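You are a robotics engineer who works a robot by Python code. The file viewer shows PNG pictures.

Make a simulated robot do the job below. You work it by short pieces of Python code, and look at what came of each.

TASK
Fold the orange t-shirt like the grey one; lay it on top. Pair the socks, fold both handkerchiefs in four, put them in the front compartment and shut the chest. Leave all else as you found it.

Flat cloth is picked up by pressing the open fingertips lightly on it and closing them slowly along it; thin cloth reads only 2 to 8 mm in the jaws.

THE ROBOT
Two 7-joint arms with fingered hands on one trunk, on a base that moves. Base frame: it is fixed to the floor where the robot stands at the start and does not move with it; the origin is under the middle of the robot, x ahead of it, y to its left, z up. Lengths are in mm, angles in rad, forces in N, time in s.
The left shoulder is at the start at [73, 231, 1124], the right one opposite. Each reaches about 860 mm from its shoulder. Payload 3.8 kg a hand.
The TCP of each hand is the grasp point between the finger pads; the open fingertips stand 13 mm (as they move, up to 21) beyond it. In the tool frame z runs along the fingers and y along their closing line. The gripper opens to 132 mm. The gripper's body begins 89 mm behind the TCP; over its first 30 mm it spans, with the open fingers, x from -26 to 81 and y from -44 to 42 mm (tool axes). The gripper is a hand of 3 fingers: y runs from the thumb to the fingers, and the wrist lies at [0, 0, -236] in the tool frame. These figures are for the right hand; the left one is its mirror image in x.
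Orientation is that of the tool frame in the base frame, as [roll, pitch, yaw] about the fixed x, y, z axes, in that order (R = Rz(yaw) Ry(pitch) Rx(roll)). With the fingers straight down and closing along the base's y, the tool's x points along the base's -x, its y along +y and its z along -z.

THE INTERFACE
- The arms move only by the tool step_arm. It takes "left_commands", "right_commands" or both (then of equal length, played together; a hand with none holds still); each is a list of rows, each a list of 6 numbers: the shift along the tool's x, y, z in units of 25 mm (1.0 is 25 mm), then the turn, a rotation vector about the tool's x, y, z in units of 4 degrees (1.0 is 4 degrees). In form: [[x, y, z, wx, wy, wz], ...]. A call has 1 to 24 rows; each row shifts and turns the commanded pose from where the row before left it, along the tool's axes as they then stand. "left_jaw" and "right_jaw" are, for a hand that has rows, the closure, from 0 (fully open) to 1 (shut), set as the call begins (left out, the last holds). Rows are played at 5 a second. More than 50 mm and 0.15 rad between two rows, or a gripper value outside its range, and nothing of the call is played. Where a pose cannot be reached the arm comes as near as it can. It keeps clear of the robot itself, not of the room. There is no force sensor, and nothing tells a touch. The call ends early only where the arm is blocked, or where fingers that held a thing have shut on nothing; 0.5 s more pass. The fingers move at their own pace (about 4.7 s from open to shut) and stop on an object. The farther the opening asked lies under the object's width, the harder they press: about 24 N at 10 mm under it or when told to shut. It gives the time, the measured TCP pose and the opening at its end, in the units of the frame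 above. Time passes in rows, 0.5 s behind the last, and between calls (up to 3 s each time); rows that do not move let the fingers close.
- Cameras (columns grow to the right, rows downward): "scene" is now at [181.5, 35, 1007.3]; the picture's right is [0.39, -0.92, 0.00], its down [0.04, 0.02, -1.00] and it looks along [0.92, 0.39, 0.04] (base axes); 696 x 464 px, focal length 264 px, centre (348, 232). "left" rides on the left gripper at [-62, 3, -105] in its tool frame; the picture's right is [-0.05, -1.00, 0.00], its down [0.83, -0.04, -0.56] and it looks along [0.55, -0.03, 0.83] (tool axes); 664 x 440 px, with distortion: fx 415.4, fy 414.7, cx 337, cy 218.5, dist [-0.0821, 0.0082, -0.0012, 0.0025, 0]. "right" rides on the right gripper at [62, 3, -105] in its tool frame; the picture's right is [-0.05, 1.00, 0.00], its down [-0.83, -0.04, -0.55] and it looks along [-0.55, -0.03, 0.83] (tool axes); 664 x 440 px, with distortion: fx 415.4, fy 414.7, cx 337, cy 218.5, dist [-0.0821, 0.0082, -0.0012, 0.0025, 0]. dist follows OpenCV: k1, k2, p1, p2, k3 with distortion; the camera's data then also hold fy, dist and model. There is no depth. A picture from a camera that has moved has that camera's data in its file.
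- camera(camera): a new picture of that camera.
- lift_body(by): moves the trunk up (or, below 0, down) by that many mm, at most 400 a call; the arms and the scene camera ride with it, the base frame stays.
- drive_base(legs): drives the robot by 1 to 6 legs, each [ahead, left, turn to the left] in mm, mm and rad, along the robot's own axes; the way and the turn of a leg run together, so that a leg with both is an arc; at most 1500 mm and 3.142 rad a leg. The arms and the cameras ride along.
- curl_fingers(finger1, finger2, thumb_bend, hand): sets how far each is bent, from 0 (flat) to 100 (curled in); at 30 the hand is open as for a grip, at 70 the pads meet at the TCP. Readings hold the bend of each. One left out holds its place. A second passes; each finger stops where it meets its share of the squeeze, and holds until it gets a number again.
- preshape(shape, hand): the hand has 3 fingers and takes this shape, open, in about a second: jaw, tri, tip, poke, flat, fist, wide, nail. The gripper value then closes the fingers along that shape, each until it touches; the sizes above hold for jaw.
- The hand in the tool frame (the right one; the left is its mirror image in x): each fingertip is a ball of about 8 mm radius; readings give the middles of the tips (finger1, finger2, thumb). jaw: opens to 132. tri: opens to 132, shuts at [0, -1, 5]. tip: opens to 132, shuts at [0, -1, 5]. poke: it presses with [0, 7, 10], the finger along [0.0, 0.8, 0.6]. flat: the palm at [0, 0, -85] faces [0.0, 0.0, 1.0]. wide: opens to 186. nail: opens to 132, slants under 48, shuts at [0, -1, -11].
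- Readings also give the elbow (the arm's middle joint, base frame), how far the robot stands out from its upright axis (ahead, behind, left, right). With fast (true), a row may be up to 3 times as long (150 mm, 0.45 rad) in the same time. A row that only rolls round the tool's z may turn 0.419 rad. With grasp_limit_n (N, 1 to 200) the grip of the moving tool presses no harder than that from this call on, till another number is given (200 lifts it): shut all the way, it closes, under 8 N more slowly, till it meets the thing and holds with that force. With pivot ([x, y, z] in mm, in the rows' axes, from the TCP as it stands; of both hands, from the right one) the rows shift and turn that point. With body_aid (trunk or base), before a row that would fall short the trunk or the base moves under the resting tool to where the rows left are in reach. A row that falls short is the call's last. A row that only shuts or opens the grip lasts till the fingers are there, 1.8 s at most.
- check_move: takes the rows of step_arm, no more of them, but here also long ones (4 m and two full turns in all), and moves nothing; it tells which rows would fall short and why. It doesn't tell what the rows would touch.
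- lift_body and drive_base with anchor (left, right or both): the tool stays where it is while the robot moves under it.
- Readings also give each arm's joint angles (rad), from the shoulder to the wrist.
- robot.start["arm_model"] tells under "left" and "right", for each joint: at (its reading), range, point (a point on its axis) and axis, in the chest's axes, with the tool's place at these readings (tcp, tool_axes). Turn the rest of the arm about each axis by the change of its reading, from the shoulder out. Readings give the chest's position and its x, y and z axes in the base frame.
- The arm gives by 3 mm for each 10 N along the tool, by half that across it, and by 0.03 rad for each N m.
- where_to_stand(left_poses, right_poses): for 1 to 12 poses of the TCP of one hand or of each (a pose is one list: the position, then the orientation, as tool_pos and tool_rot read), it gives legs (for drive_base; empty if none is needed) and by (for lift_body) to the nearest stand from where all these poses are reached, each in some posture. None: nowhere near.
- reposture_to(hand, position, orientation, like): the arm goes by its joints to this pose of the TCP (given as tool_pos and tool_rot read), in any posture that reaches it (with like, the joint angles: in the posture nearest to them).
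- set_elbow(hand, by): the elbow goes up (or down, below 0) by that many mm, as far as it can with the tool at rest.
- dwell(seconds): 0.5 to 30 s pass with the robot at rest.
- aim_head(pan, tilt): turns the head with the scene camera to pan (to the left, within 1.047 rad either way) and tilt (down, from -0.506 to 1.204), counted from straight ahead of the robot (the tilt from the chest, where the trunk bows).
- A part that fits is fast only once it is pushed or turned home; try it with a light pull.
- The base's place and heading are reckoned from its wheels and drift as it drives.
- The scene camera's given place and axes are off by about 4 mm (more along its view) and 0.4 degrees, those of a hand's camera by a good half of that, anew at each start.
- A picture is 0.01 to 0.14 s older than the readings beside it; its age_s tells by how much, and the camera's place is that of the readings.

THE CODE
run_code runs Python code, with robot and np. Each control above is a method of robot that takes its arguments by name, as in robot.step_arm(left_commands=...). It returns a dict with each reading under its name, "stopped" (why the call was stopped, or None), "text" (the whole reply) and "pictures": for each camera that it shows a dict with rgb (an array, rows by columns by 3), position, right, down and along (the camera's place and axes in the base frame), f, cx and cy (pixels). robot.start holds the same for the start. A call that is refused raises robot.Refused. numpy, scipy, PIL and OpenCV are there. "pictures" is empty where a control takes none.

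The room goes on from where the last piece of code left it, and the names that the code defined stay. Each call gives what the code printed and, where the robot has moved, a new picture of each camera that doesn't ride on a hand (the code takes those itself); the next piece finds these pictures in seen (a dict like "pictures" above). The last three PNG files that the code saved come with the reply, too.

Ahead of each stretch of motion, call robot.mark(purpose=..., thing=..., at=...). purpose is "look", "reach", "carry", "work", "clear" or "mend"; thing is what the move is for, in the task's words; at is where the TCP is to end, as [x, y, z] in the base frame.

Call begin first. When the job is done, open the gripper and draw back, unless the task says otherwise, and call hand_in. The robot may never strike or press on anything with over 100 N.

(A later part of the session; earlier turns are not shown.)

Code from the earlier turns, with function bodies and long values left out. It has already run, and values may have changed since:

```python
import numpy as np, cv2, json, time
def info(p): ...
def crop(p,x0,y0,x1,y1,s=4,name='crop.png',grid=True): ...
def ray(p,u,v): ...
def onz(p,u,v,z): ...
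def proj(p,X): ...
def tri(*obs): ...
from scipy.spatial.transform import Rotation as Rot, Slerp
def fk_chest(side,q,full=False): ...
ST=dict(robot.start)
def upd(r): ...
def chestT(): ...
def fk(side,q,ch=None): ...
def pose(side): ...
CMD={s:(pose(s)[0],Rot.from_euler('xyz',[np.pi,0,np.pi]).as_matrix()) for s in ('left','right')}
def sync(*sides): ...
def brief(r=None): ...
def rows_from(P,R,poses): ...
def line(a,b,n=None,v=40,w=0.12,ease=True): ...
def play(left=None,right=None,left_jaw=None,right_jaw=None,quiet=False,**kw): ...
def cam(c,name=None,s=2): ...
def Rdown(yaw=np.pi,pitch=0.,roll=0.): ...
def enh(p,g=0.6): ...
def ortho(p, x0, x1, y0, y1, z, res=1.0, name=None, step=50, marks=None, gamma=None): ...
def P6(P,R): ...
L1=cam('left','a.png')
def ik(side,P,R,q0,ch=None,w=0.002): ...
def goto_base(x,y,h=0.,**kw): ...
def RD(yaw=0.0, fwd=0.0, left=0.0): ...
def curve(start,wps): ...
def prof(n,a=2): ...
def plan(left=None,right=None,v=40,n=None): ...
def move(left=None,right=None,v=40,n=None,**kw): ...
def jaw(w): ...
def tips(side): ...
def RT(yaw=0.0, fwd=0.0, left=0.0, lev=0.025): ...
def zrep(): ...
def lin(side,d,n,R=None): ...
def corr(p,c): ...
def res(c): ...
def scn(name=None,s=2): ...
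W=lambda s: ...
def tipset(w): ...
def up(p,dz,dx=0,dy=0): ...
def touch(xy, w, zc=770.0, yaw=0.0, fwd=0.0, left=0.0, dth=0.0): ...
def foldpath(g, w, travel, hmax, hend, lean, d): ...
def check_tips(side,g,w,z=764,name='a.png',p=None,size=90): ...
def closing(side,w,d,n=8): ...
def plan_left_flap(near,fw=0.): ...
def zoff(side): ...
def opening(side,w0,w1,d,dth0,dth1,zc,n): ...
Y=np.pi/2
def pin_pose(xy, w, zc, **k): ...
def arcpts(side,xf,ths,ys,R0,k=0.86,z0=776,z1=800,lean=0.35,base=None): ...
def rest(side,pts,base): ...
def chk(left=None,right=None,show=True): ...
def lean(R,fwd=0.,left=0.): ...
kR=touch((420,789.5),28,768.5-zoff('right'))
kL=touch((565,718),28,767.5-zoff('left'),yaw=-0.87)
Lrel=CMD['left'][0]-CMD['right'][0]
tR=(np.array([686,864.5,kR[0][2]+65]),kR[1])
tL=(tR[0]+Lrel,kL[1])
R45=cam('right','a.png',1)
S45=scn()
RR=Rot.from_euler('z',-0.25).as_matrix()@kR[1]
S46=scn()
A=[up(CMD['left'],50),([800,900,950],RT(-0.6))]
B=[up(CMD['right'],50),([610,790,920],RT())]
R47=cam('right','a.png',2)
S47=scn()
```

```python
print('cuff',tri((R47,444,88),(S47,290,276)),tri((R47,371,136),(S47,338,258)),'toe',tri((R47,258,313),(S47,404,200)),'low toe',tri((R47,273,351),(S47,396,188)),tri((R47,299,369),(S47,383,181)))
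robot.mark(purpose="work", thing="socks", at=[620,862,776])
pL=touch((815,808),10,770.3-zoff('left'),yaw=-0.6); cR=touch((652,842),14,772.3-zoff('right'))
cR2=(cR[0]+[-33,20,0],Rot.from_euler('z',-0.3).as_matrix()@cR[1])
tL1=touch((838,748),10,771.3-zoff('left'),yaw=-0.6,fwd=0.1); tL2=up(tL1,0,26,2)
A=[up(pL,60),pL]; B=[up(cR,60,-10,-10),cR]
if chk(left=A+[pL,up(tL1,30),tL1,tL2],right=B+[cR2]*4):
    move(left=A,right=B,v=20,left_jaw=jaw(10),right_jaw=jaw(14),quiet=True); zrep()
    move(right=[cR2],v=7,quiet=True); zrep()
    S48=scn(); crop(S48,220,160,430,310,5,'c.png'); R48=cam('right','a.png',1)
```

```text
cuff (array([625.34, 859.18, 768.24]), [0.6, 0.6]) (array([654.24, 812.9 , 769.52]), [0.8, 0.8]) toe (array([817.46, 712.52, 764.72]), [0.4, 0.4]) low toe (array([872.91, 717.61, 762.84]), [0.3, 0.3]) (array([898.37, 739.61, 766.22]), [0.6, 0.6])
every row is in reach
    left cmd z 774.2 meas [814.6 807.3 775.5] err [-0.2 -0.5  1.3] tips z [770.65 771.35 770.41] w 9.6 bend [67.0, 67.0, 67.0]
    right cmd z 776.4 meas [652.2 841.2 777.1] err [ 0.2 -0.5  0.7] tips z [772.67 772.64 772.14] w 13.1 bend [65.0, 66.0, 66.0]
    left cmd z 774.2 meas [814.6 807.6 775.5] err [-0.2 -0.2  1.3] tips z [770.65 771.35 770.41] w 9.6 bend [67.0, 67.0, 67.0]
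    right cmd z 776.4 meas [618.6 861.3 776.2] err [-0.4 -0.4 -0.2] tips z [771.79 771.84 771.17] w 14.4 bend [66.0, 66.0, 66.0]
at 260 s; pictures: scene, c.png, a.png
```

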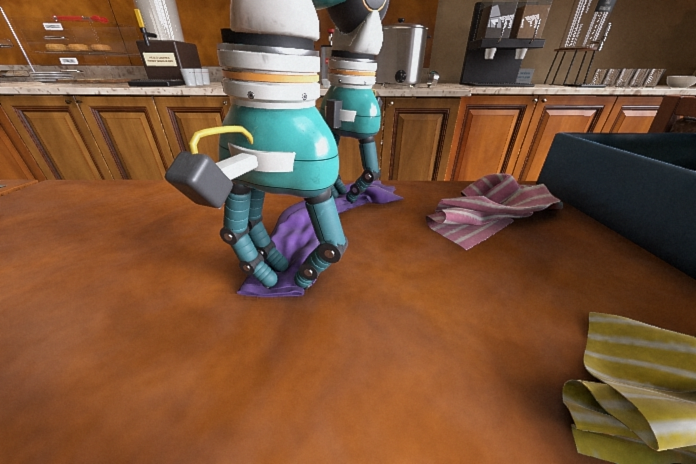

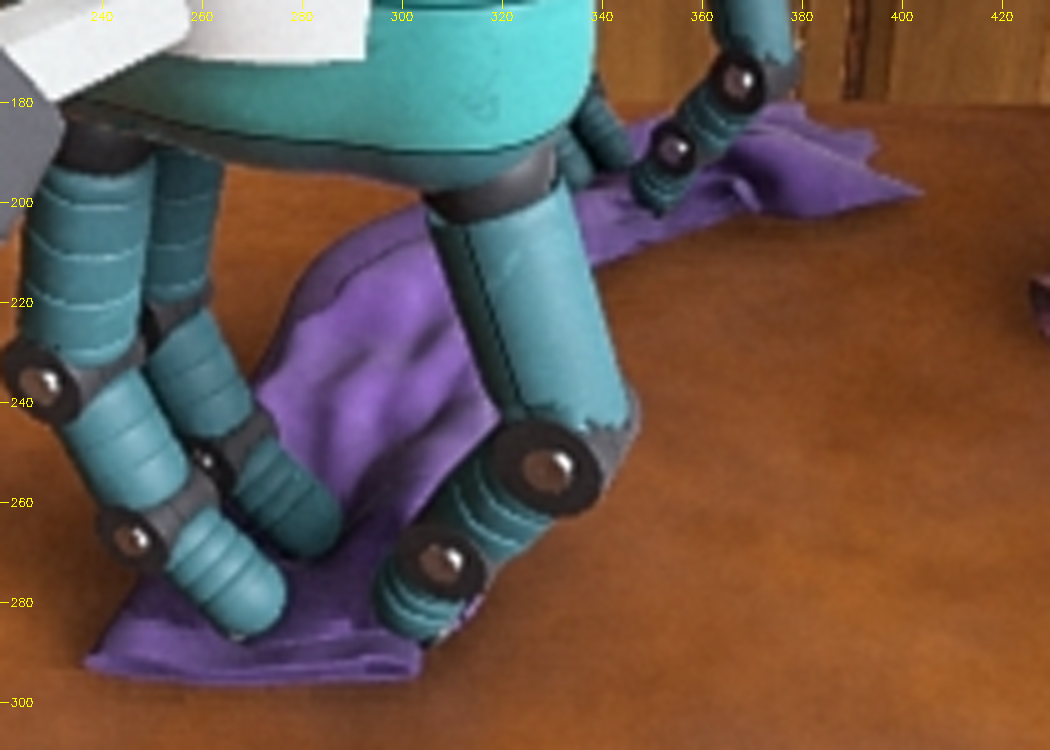

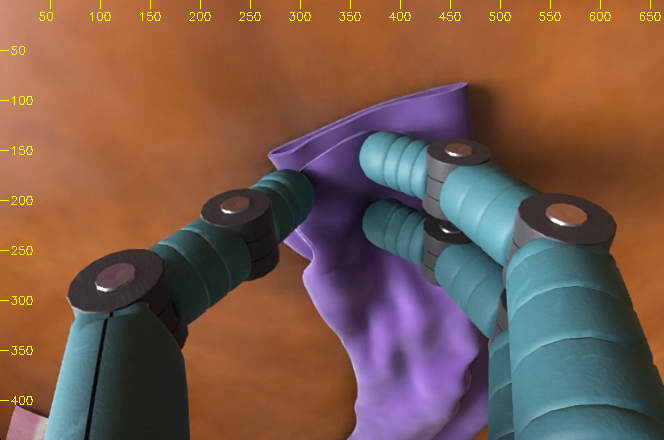

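```python
tL1=touch((830,745),10,772.0-zoff('left')+1.3,yaw=-0.6,fwd=0.15); tL2=touch((870,752),10,772.0-zoff('left')+1.3,yaw=-0.4,fwd=0.25)
A=[up(pL,32),up(tL1,30),tL1]
if chk(left=A+[tL2]):
    move(left=A,v=16,quiet=True); zrep()
    move(left=[tL2],v=8,quiet=True); zrep()
    robot.mark(purpose="clear", thing="socks", at=[590,800,900])
    A=[up(tL2,50),([760,1000,960],RT(-0.3))]; B=[up(CMD['right'],50),([600,790,930],RT(0.5))]
    if chk(left=A,right=B): move(left=A,right=B,v=30,right_jaw=jaw(38))
    S49=scn(); R49=cam('right','a.png',2); ortho(S49,560,950,650,950,768,0.4,'b.png',step=20); crop(S49,220,160,430,310,5,'c.png')
```

```text
every row is in reach
    left cmd z 777.4 meas [833.7 740.9 778.3] err [-0.4 -0.6  0.9] tips z [775.68 773.35 772.42] w 9.6 bend [67.0, 67.0, 67.0]
    right cmd z 776.4 meas [618.7 861.3 776.4] err [-0.3 -0.4 -0. ] tips z [772.   772.02 771.37] w 14.4 bend [66.0, 66.0, 66.0]
    left cmd z 777.9 meas [874.1 749.5 778.7] err [0.  0.2 0.8] tips z [777.98 773.2  772.21] w 9.6 bend [67.0, 67.0, 67.0]
    right cmd z 776.4 meas [618.7 861.3 776.4] err [-0.3 -0.4 -0. ] tips z [772.   772.02 771.37] w 14.4 bend [66.0, 66.0, 66.0]
every row is in reach
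t 268.5 stop None base [223.3, 799.2, 0.004] chest [259.3, 799.4, 1095.3] bow 24.5 travel [-394.0, 87.0] head [0.002, 0.55]
  left [ 759.2 1000.4  960.8] [3.119, 0.004, 2.846] w 9.6 q [2.241, 1.183, -1.646, 1.662, -1.246, 1.477, -0.96] elb [552.0, 1212.0, 1218.2] err [-0.8  0.4  0.8] 0.006
  right [599.1 789.7 930.3] [3.112, 0.0, -2.639] w 37.8 q [2.246, 0.834, -1.485, 2.051, 1.862, -1.356, -0.412] elb [602.0, 488.0, 1214.1] err [-0.9 -0.3  0.3] 0.005
at 268 s; pictures: scene, a.png, b.png, c.png
```

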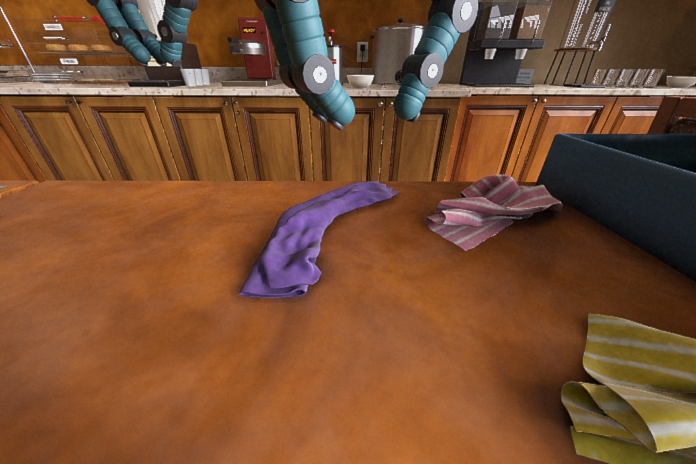

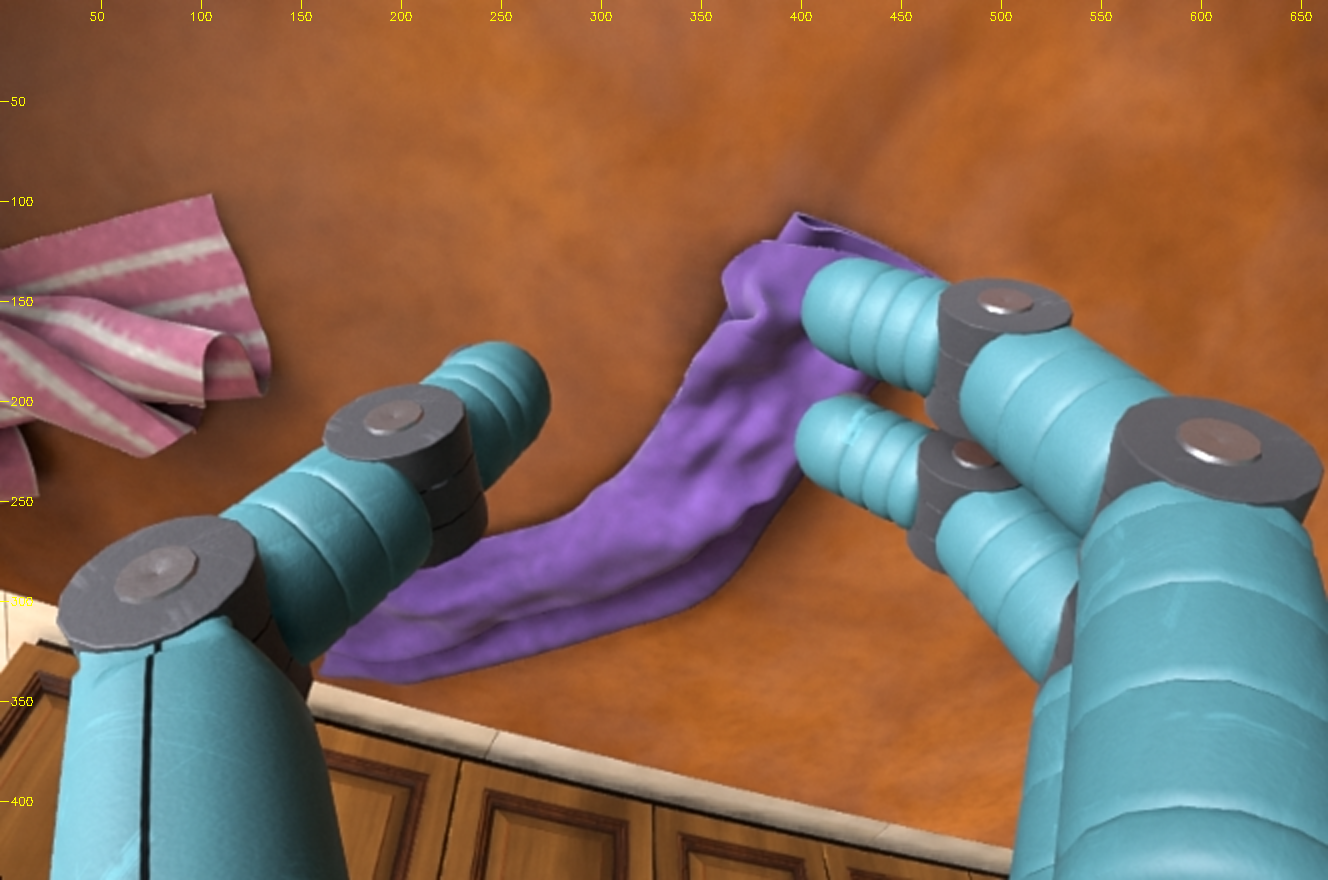

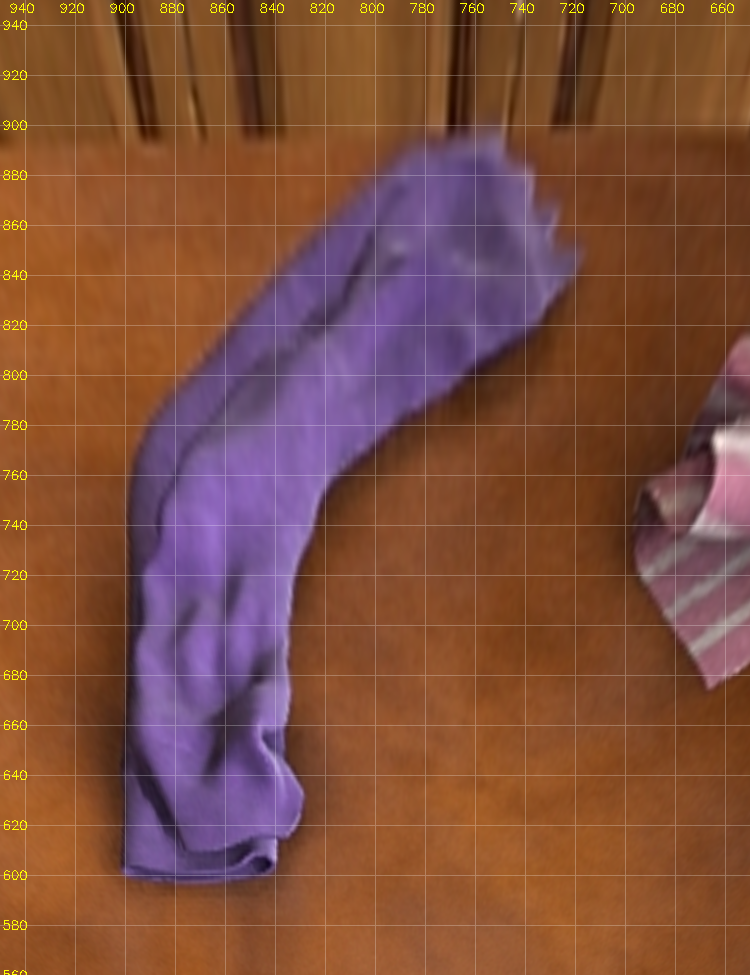

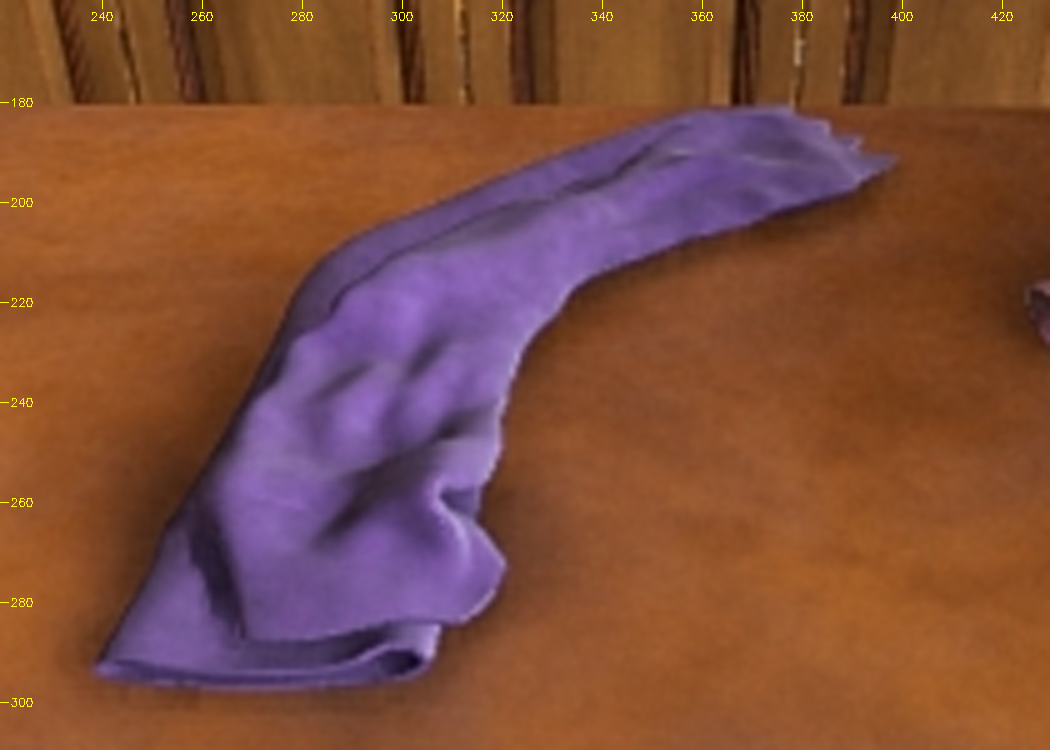

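```python
gC=pin_pose((620,864),44,769.0-zoff('right'),yaw=Y,dth=3.0)
def sockfold(g,w):
    P0=g[0]+[w/2,0,0]; out=[]
    for p,yw in (([652,864,815],0),([690,858,862],-0.1),([750,842,882],-0.35),([808,805,858],-0.65),([838,775,822],-0.82),([846,766,800],-0.85)):
        out.append((np.array(p,float),Rot.from_euler('z',yw).as_matrix()@g[1]))
    return out
robot.mark(purpose="reach", thing="socks", at=gC[0].tolist())
A=[up(gC,90,-5,-15),up(gC,45)]
if chk(right=A+[gC]+sockfold(gC,44)):
    move(right=A,v=40,right_jaw=jaw(44))
    R50=check_tips('right',gC,44,766,'a.png')
```

```text
every row is in reach
t 271.4 stop None base [223.3, 799.2, 0.004] chest [259.8, 799.3, 1093.9] bow 24.6 travel [-394.0, 87.0] head [0.002, 0.55]
  left [ 759.7 1000.1  960.7] [3.117, 0.002, 2.846] w 9.6 q [2.246, 1.182, -1.644, 1.658, -1.244, 1.482, -0.96] elb [552.0, 1210.9, 1216.8] err [-0.3  0.1  0.7] 0.005
  right [619.5 864.  817.3] [-3.119, -0.002, -1.569] w 43.2 q [2.072, 0.506, -1.566, 1.799, 1.597, -1.309, -1.414] elb [629.0, 576.0, 1130.9] err [-0.4  0.  -1. ] 0.003
at 271 s; pictures: scene, a.png
```

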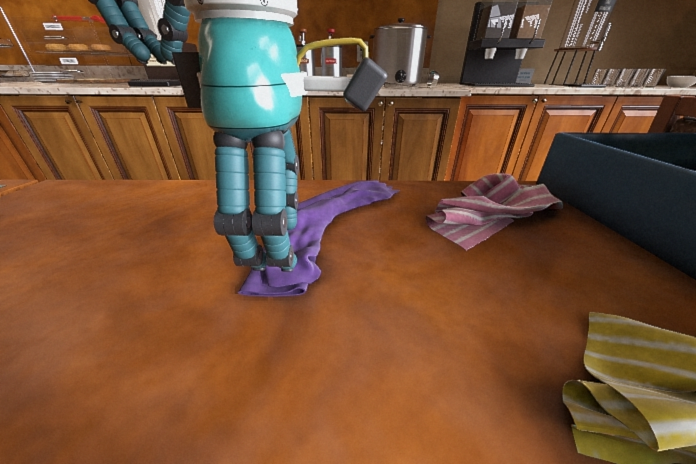

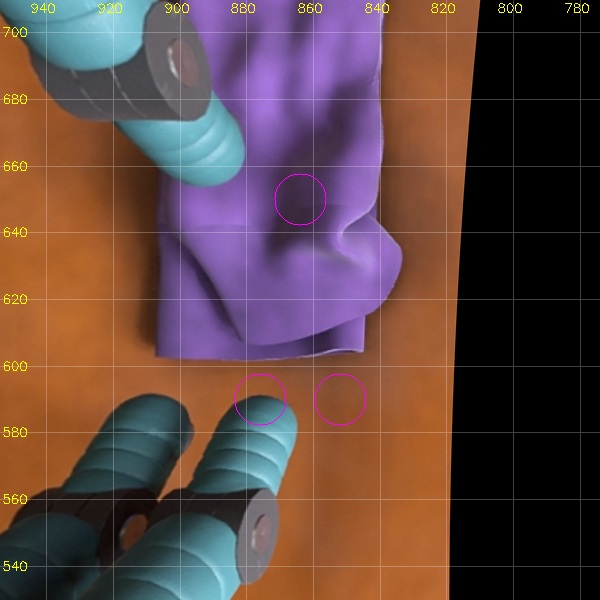

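```python
gC=pin_pose((622,872),44,769.0-zoff('right'),yaw=Y,dth=3.0)
move(right=[up(gC,22),gC],v=14,quiet=True); zrep()
robot.mark(purpose="work", thing="socks", at=[846,766,800])
play(right=closing('right',44,(1,0),10),right_jaw=1,quiet=True); zrep()
F=sockfold(gC,44); F[0]=(np.array([654,871,815.]),F[0][1]); F[1]=(np.array([690,864,860.]),F[1][1])
move(right=F[:2],v=14,quiet=True)
R51=cam('right','a.png',1); S51=scn(); crop(S51,180,120,430,310,4,'c.png')
```

```text
left cmd z 960.0 meas [ 759.7 1000.1  960.8] err [-0.3  0.1  0.8] tips z [955.45 956.09 956.26] w 9.6 bend [67.0, 67.0, 67.0]
    right cmd z 774.7 meas [621.7 872.3 775.3] err [-0.2  0.3  0.6] tips z [769.38 769.   772.06] w 43.2 bend [57.0, 57.0, 57.0]
    left cmd z 960.0 meas [ 759.1 1000.   960.8] err [-0.9  0.   0.8] tips z [955.45 956.09 956.26] w 9.6 bend [67.0, 67.0, 67.0]
    right cmd z 774.7 meas [642.9 872.7 776. ] err [-1.   0.7  1.3] tips z [770.02 768.72 772.  ] w 0.0 bend [70.0, 70.0, 69.0]
at 278 s; pictures: scene, a.png, c.png
```

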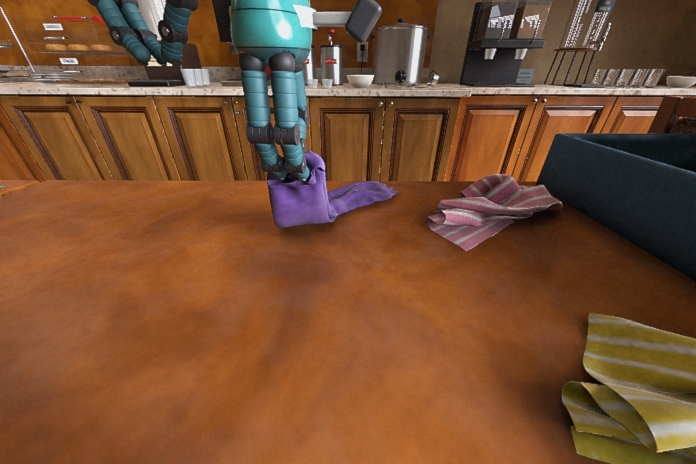

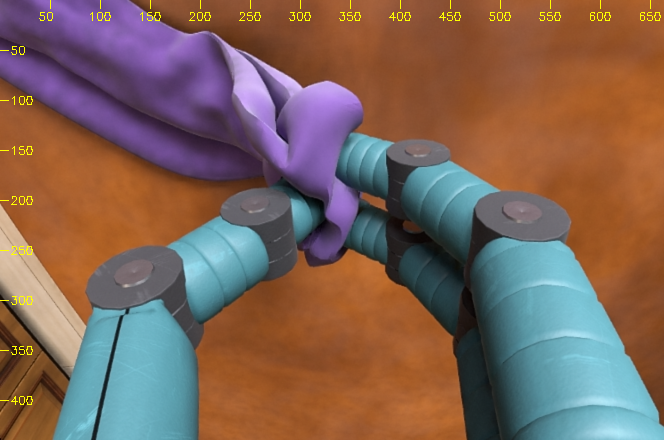

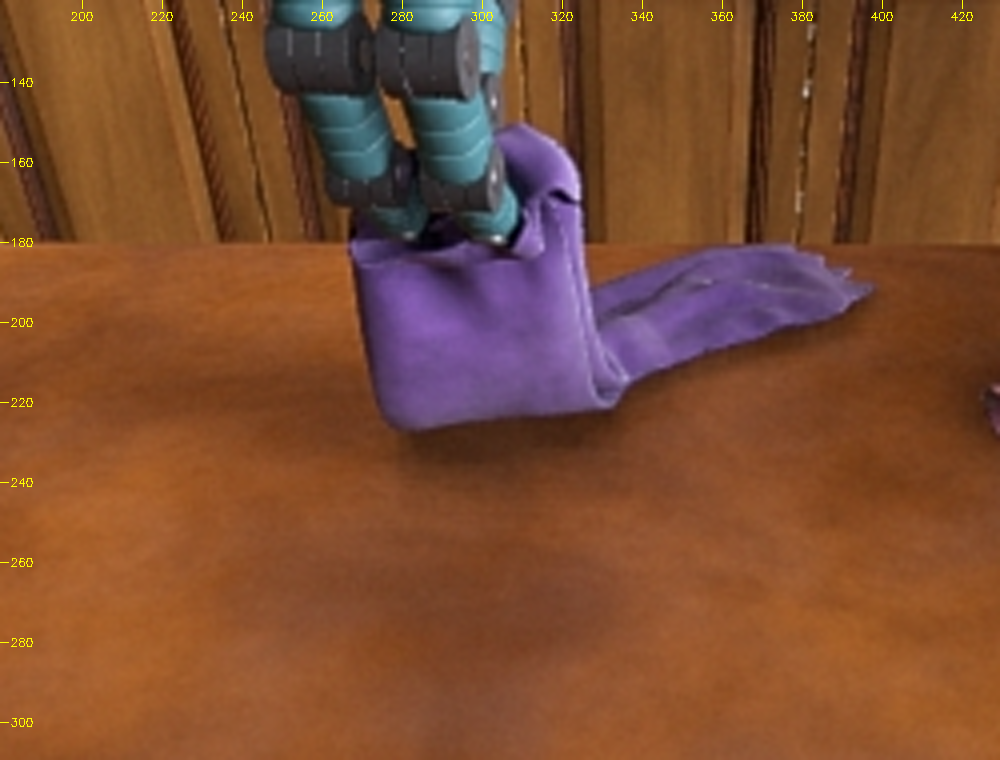

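```python
move(right=F[2:],v=14,quiet=True); zrep()
R52=cam('right','a.png',1); S52=scn(); crop(S52,230,120,450,260,5,'c.png')
```

```text
left cmd z 960.0 meas [ 759.5 1000.1  960.7] err [-0.5  0.1  0.7] tips z [955.35 955.99 956.16] w 9.6 bend [67.0, 67.0, 67.0]
    right cmd z 800.0 meas [846.1 766.2 799.5] err [ 0.1  0.2 -0.5] tips z [794.61 795.01 795.56] w 0.0 bend [71.0, 71.0, 69.0]
at 283 s; pictures: scene, a.png, c.png
```

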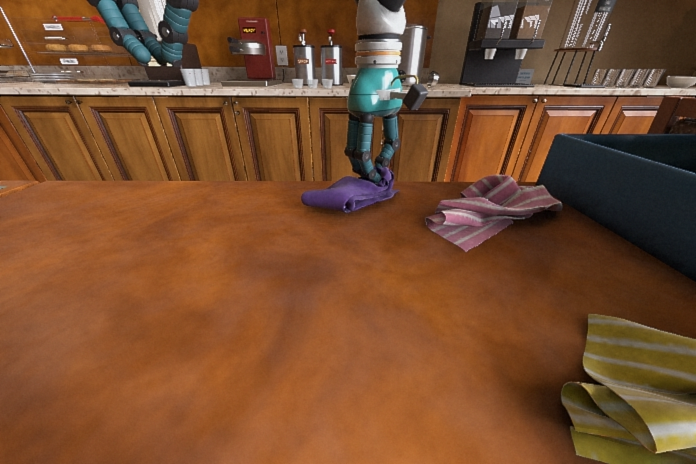

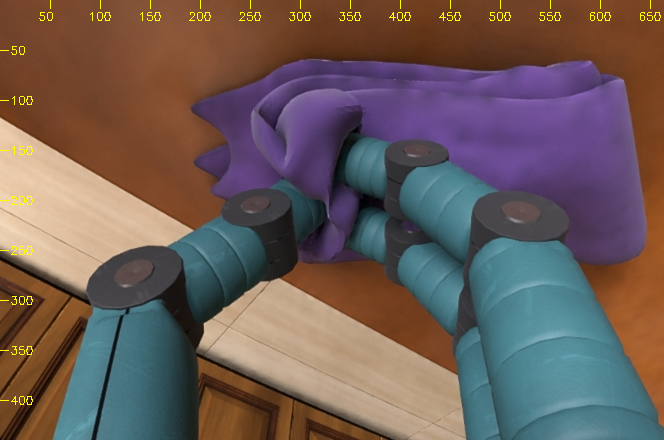

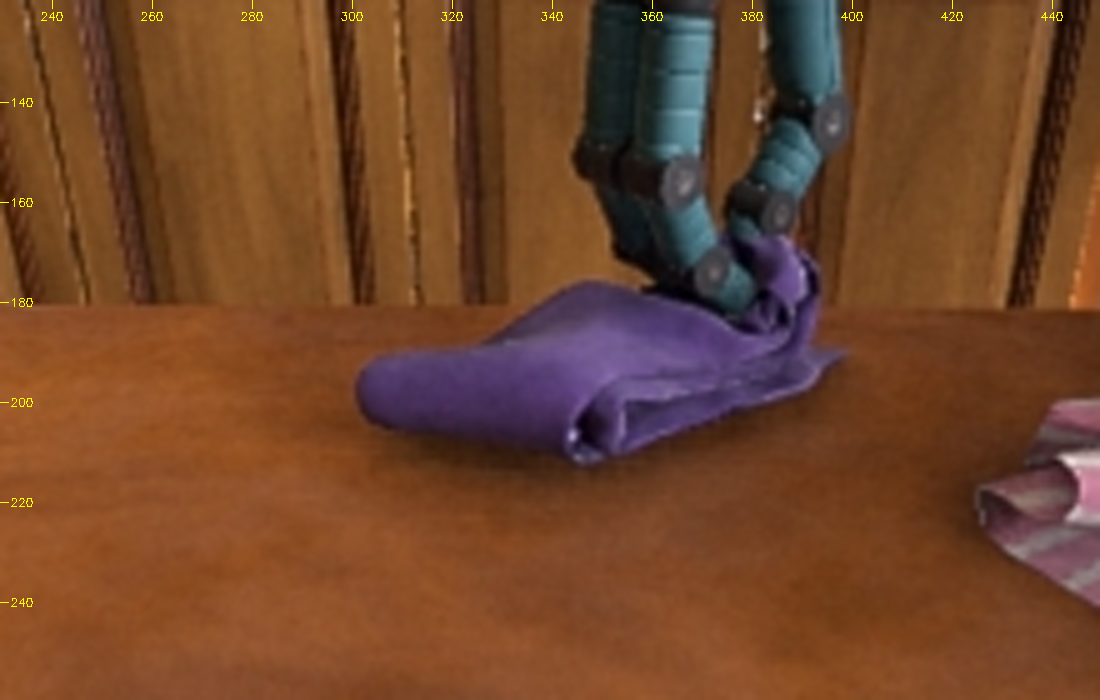

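```python
u=np.array([0.66,-0.75])
robot.mark(purpose="clear", thing="socks", at=[640,740,960])
P,R=CMD['right']
A=[(P+[*(u*15),-5],R),(P+[*(u*42),-4],lean(R,0.08,-0.08)),(P+[*(u*40),50],lean(R,0.1,-0.08)),([650,720,980],RT(0.2))]
if chk(right=A):
    play(**plan(right=A[:1],n=7),right_jaw=jaw(30),quiet=True)
    move(right=A[1:2],v=9,quiet=True); move(right=A[2:],v=36)
R53=cam('right','a.png',1); S53=scn(); crop(S53,230,120,450,260,5,'c.png')
```

```text
every row is in reach
t 288.7 stop None base [223.3, 799.2, 0.004] chest [259.6, 799.0, 1094.6] bow 24.6 travel [-394.0, 87.0] head [0.002, 0.55]
  left [ 759.5 1000.   960.9] [3.117, 0.002, 2.846] w 9.6 q [2.244, 1.182, -1.646, 1.66, -1.244, 1.48, -0.96] elb [551.9, 1210.9, 1218.0] err [-0.5  0.   0.9] 0.005
  right [649.3 719.8 979.4] [3.117, 0.0, -2.945] w 31.4 q [2.285, 1.054, -1.477, 1.981, 1.955, -1.461, -0.375] elb [571.0, 426.1, 1230.9] err [-0.7 -0.2 -0.6] 0.003
at 289 s; pictures: scene, a.png, c.png
```

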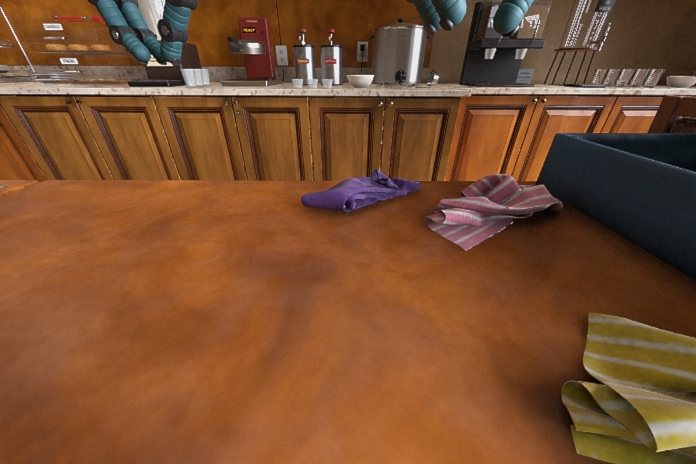

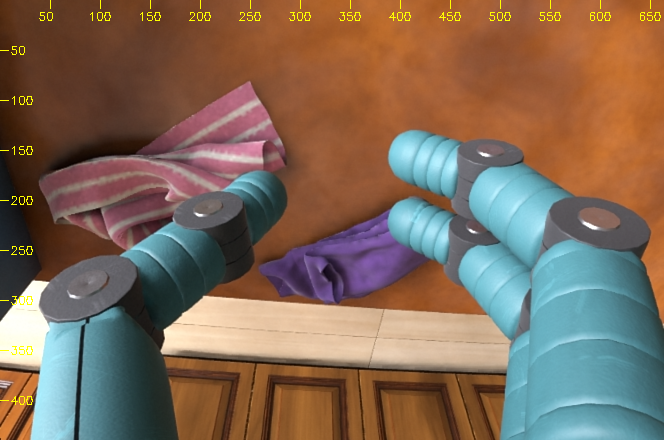

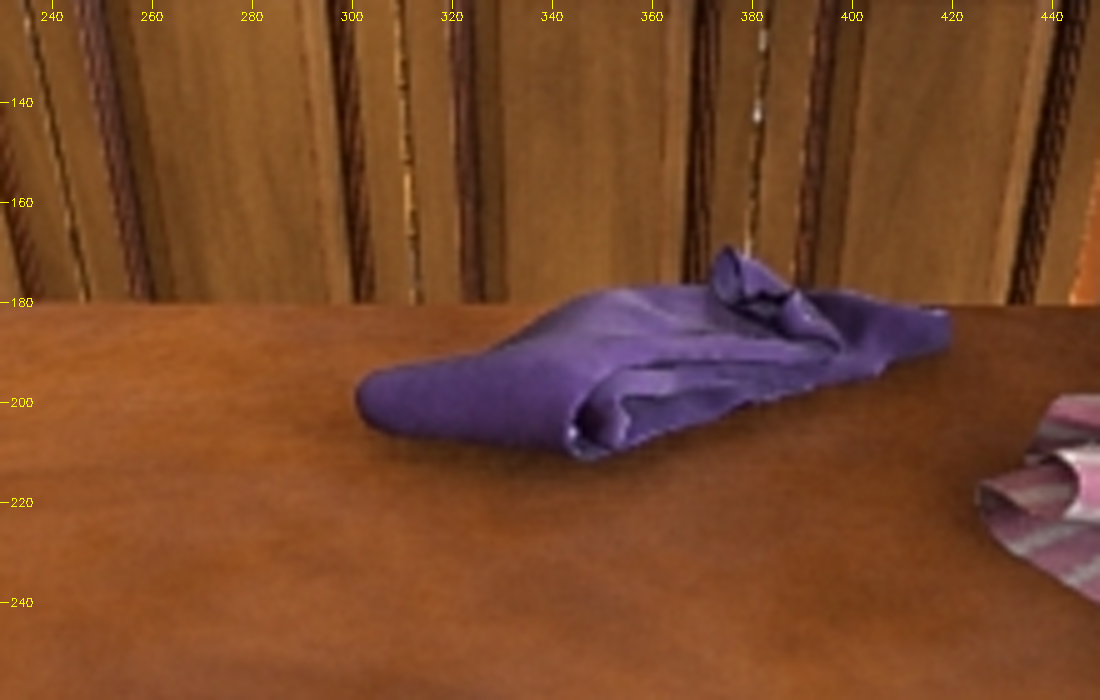

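```python
print('chair legs',onz(L1,177,366,0),onz(L1,247,373,0))
def legs_to(poses):
    bx,by,bh=ST['robot x, y, heading']; out=[]
    for x,y,h in poses:
        d=np.array([x-bx,y-by]); dh=(h-bh+np.pi)%(2*np.pi)-np.pi; a=bh+dh/2; k=1 if abs(dh)<1e-3 else (dh/2)/np.sin(dh/2)
        out.append([float(k*(np.cos(a)*d[0]+np.sin(a)*d[1])),float(k*(-np.sin(a)*d[0]+np.cos(a)*d[1])),float(dh)]); bx,by,bh=x,y,h
    return out
def drive(poses,**kw):
    r=upd(robot.drive_base(legs=legs_to(poses),**kw)); sync(); brief(r); return r
robot.mark(purpose="reach", thing="handkerchiefs", at=[600,2100,800])
drive([(-50,1000,np.pi/2),(-70,1900,np.pi/2)])
S54=scn('a.png')
```

```text
chair legs [-1483.98  2167.74     0.  ] [-1528.43  1787.88     0.  ]
t 297.4 stop None base [-100.4, 1892.8, 1.589] chest [-99.8, 1928.0, 1094.7] bow 24.5 travel [-394.0, 87.0] head [0.002, 0.55]
  left [-310.8 2424.1  961.3] [3.117, 0.002, -1.846] w 9.6 q [2.244, 1.182, -1.646, 1.66, -1.244, 1.48, -0.96] elb [-517.9, 2213.1, 1218.2] err [0. 0. 0.] 0.0
  right [ -28.6 2319.7  979.7] [3.119, -0.002, -1.351] w 31.4 q [2.285, 1.052, -1.477, 1.977, 1.957, -1.463, -0.379] elb [266.2, 2248.0, 1230.9] err [0. 0. 0.] 0.0
at 297 s; pictures: scene, a.png
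```

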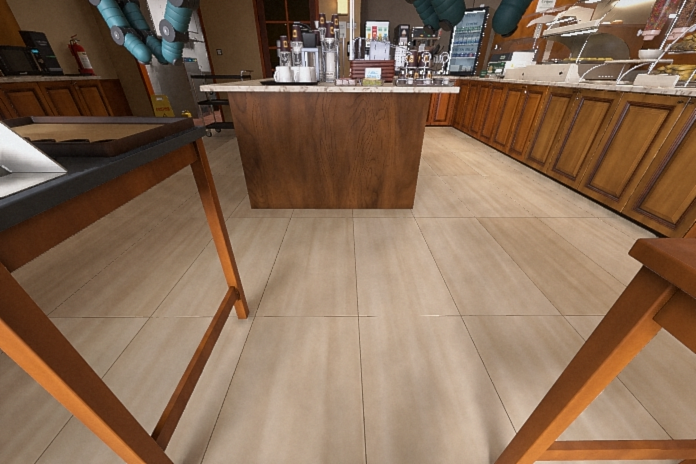

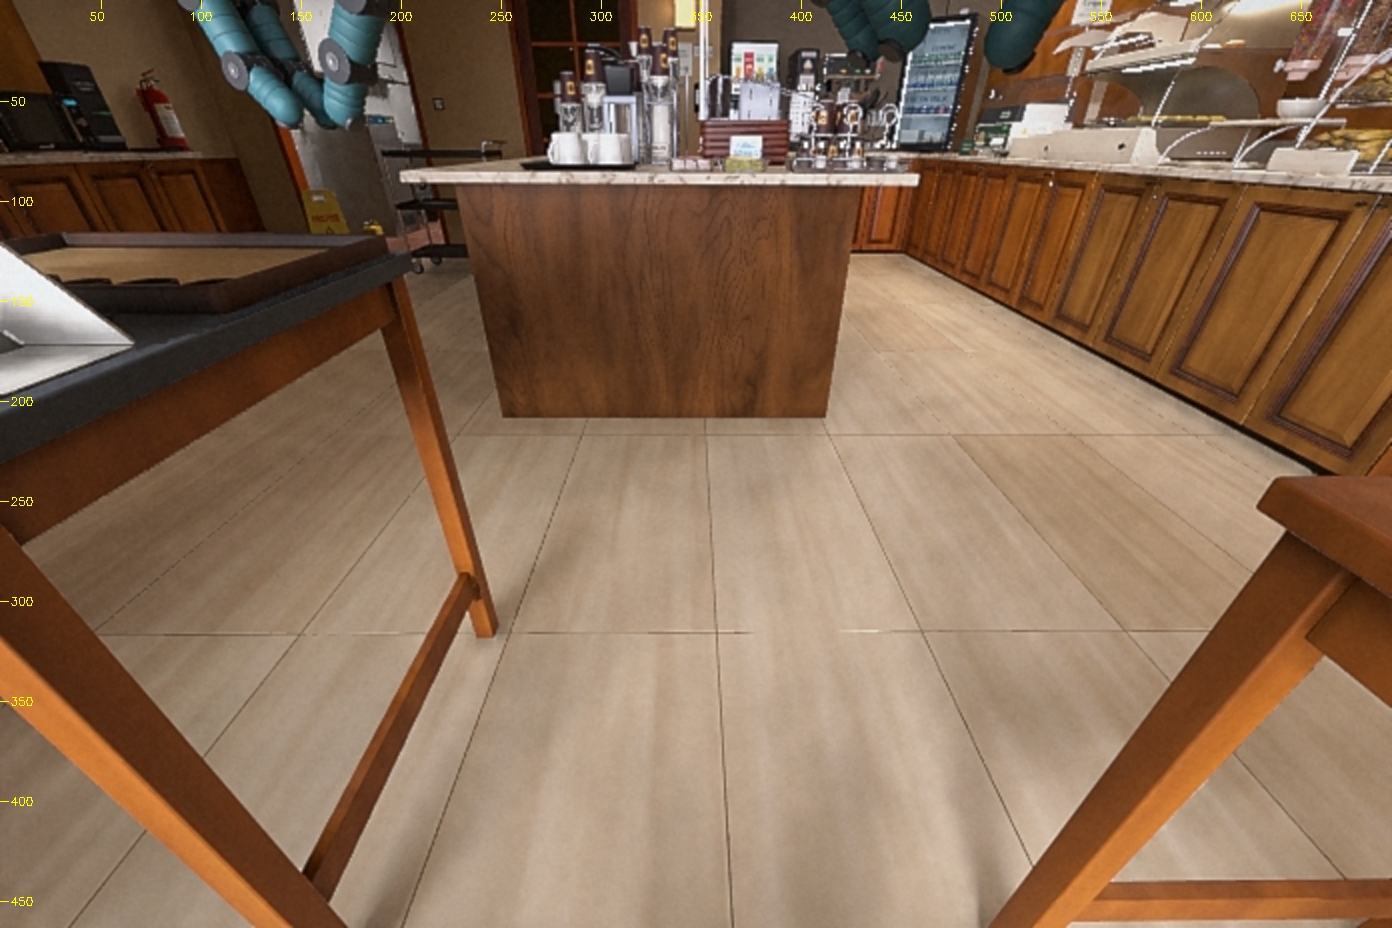

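```python
f=onz(S54,246,317,0); print('left table leg',f)
o,d=ray(S54,205,126); c=o+d*(f[1]+20-o[1])/d[1]; print('corner',c); print('edge',onz(S54,0,205,c[2]),'white thing',onz(S54,66,172,c[2]))
print('our table corner',onz(S54,637,239,760),'island',onz(S54,251,208,0),onz(S54,412,208,0),'cabinets',onz(S54,650,233,0),onz(S54,500,150,0))
L54=cam('left','a.png',1); R54=cam('right','b.png',1)
```

```text
left table leg [-580.72 2884.92    0.  ]
corner [-552.32 2904.92  800.91]
edge [-535.34 2369.89  800.91] white thing [-570.11 2490.36  800.91]
our table corner [ 261.95 2393.46  760.  ] island [-938.37 3964.82    0.  ] [ 353.29 4028.32    0.  ] cabinets [1936.35 3717.07    0.  ] [1919.66 5951.35    0.  ]
at 297 s; pictures: a.png, b.png
```

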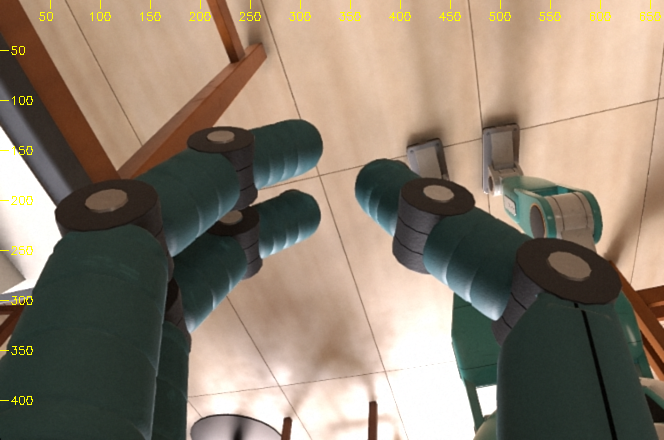

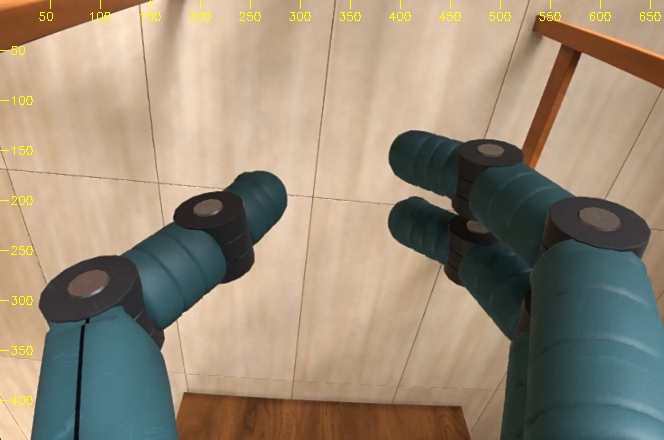

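```python
drive([(-95,2480,np.pi/2),(255,2830,0.),(850,2830,0.),(1240,2440,-np.pi/2)])
S55=scn('a.png')
```

```text
t 311.4 stop None base [1228.4, 2409.8, -1.598] chest [1226.1, 2374.2, 1094.8] bow 24.5 travel [-394.0, 87.0] head [0.002, 0.55]
  left [1413.8 1869.   961. ] [3.117, 0.002, 1.25] w 9.6 q [2.244, 1.182, -1.646, 1.66, -1.246, 1.48, -0.96] elb [1629.9, 2069.9, 1217.9] err [0. 0. 0.] 0.0
  right [1136.3 1986.3  979.5] [3.117, -0.001, 1.744] w 31.4 q [2.285, 1.052, -1.477, 1.977, 1.957, -1.463, -0.379] elb [844.9, 2072.0, 1230.0] err [0. 0. 0.] 0.0
at 311 s; pictures: scene, a.png
```

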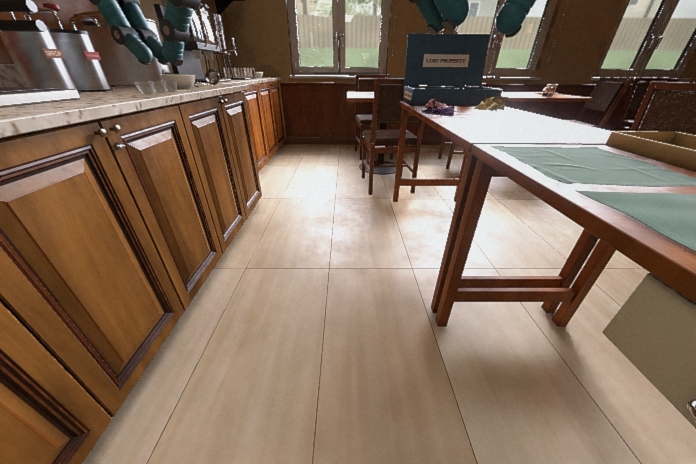

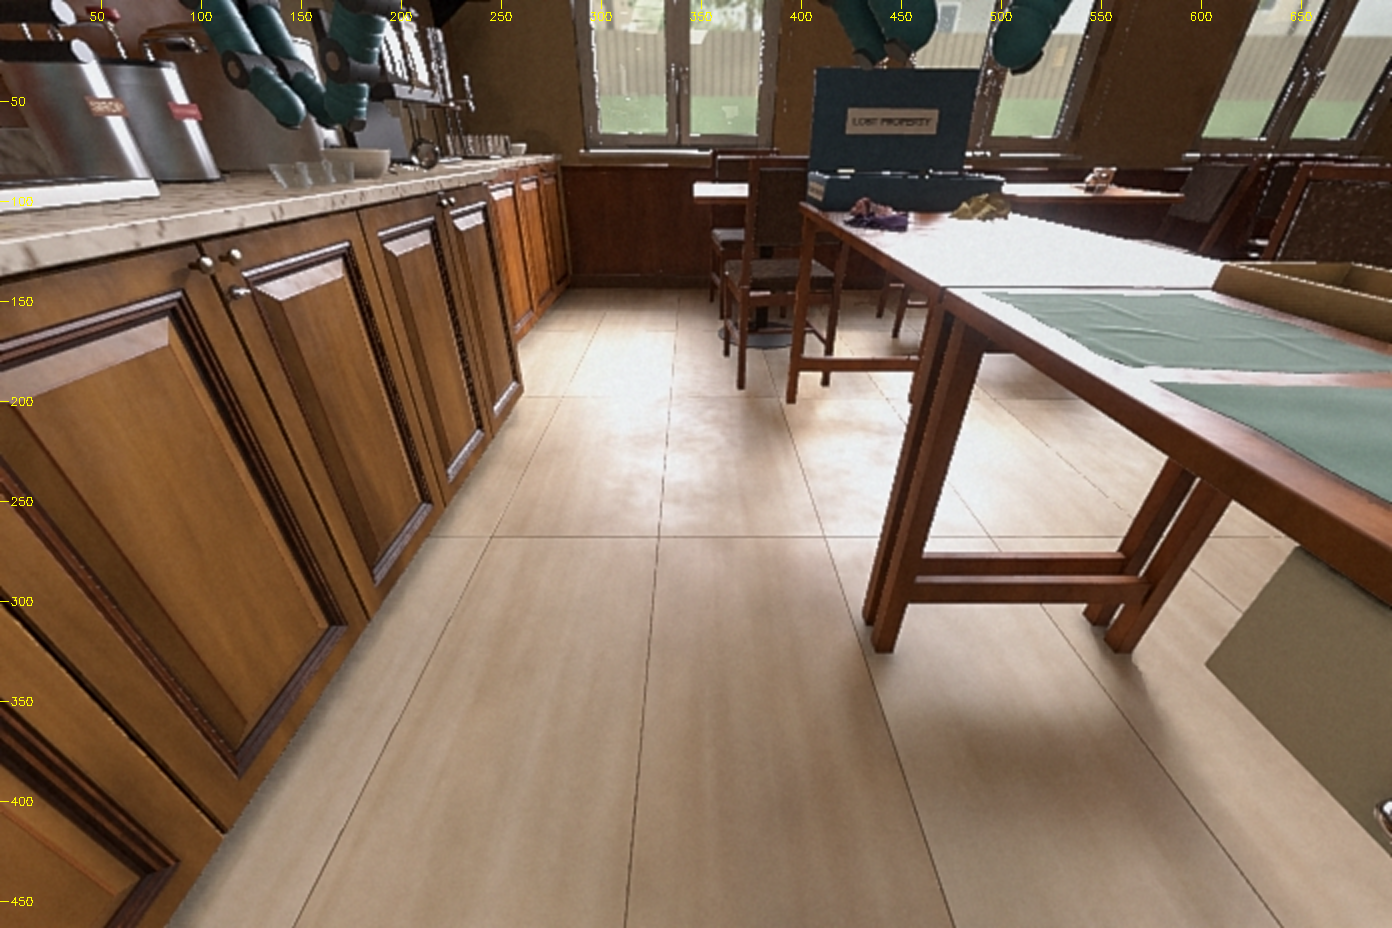

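```python
print('edge',[onz(S55,*q,760).round() for q in [(400,102),(470,144),(600,222),(696,280)]])
print('legs',onz(S55,441,326,0),onz(S55,561,326,0),'cabinet',onz(S55,85,462,0),onz(S55,260,197,0))
print('h1',[onz(S55,*q,761).round() for q in [(492,147),(563,183),(606,148)]],'h2',onz(S55,576,191,761))
for x in (850,870): 
    o,d=ray(S55,602,332); print('drawer corner',o+d*(x-o[0])/d[0]); o,d=ray(S55,692,408); print('knob',o+d*(x+20-o[0])/d[0])
```

```text
edge [array([839., 199., 760.]), array([ 850., 1412.,  760.]), array([ 855., 1882.,  760.]), array([ 856., 2005.,  760.])]
legs [ 802.39 1451.03    0.  ] [ 277.86 1454.2    -0.  ] cabinet [1950.3 1906.2    0. ] [1954.55   88.94    0.  ]
h1 [array([ 804., 1451.,  761.]), array([ 800., 1731.,  761.]), array([ 481., 1457.,  761.])] h2 [ 805.   1770.24  761.  ]
drawer corner [ 850.   1963.77  623.9 ]
knob [ 870.   2078.08  654.38]
drawer corner [ 870.   1976.93  641.08]
knob [ 890.   2085.48  670.8 ]
at 311 s; pictures: none, as the robot has not moved
```

```python
X0,Y0=1160.,2400.; FZ=np.diag([-1.,-1,1])
def fp(p): return np.array([X0-p[0],Y0-p[1],p[2]],float)
def upd(r):
    for k,v in r.items():
        if k=='pictures': continue
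        if k.endswith('_tool_pos') or k.endswith('_elbow') or k=='chest position': v=np.round(fp(v),1).tolist()
        elif k.endswith('_tool_rot'): v=Rot.from_matrix(FZ@Rot.from_euler('xyz',v).as_matrix()).as_euler('xyz').tolist()
        elif k=='chest axes': v=(np.array(v)@FZ).tolist()
        elif k=='robot x, y, heading': v=[round(X0-v[0],1),round(Y0-v[1],1),round(float((v[2]+2*np.pi)%(2*np.pi)-np.pi),4)]
        ST[k]=v
    return r
def cam(c,name=None,s=2):
    p=dict(robot.camera(camera=c)['pictures'][c]); p['position']=fp(p['position'])
    for k in ('right','down','along'): p[k]=FZ@np.array(p[k])
    if name: crop(p,0,0,p['rgb'].shape[1],p['rgb'].shape[0],s,name)
    return p
def mark(purpose,thing,at): robot.mark(purpose=purpose,thing=thing,at=[round(float(v),1) for v in fp(at)])
upd(dict(ST)); sync(); brief()
mark("reach","handkerchiefs",[640,340,775])
drive([(-70,250,np.pi/2),(-20,475,0.)])
S56=scn(); R56=cam('right','a.png',1); L56=cam('left'); ortho(S56,280,900,150,1050,761,0.7,'b.png');
```

```text
t 311.4 stop None base [-68.4, -9.8, 1.5436] chest [-66.1, 25.8, 1094.8] bow 24.5 travel [-394.0, 87.0] head [0.002, 0.55]
  left [-253.8  531.   961. ] [3.117, 0.002, -1.892] w 9.6 q [2.244, 1.182, -1.646, 1.66, -1.246, 1.48, -0.96] elb [-469.9, 330.1, 1217.9] err [0. 0. 0.] 0.0
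  right [ 23.7 413.7 979.5] [3.117, -0.001, -1.398] w 31.4 q [2.285, 1.052, -1.477, 1.977, 1.957, -1.463, -0.379] elb [315.1, 328.0, 1230.0] err [0. 0. 0.] 0.0
t 317.2 stop None base [-20.9, 480.9, 0.0076] chest [13.7, 480.8, 1094.9] bow 24.5 travel [-394.0, 87.0] head [0.002, 0.55]
  left [512.5 684.8 960.8] [3.117, 0.002, 2.852] w 9.6 q [2.244, 1.182, -1.646, 1.66, -1.246, 1.48, -0.96] elb [304.0, 894.1, 1218.0] err [0. 0. 0.] 0.0
  right [404.4 403.6 979.3] [3.117, -0.002, -2.936] w 31.4 q [2.285, 1.052, -1.477, 1.977, 1.957, -1.463, -0.379] elb [328.1, 110.2, 1229.9] err [0. 0. 0.] 0.0
at 317 s; pictures: scene, a.png, b.png
```

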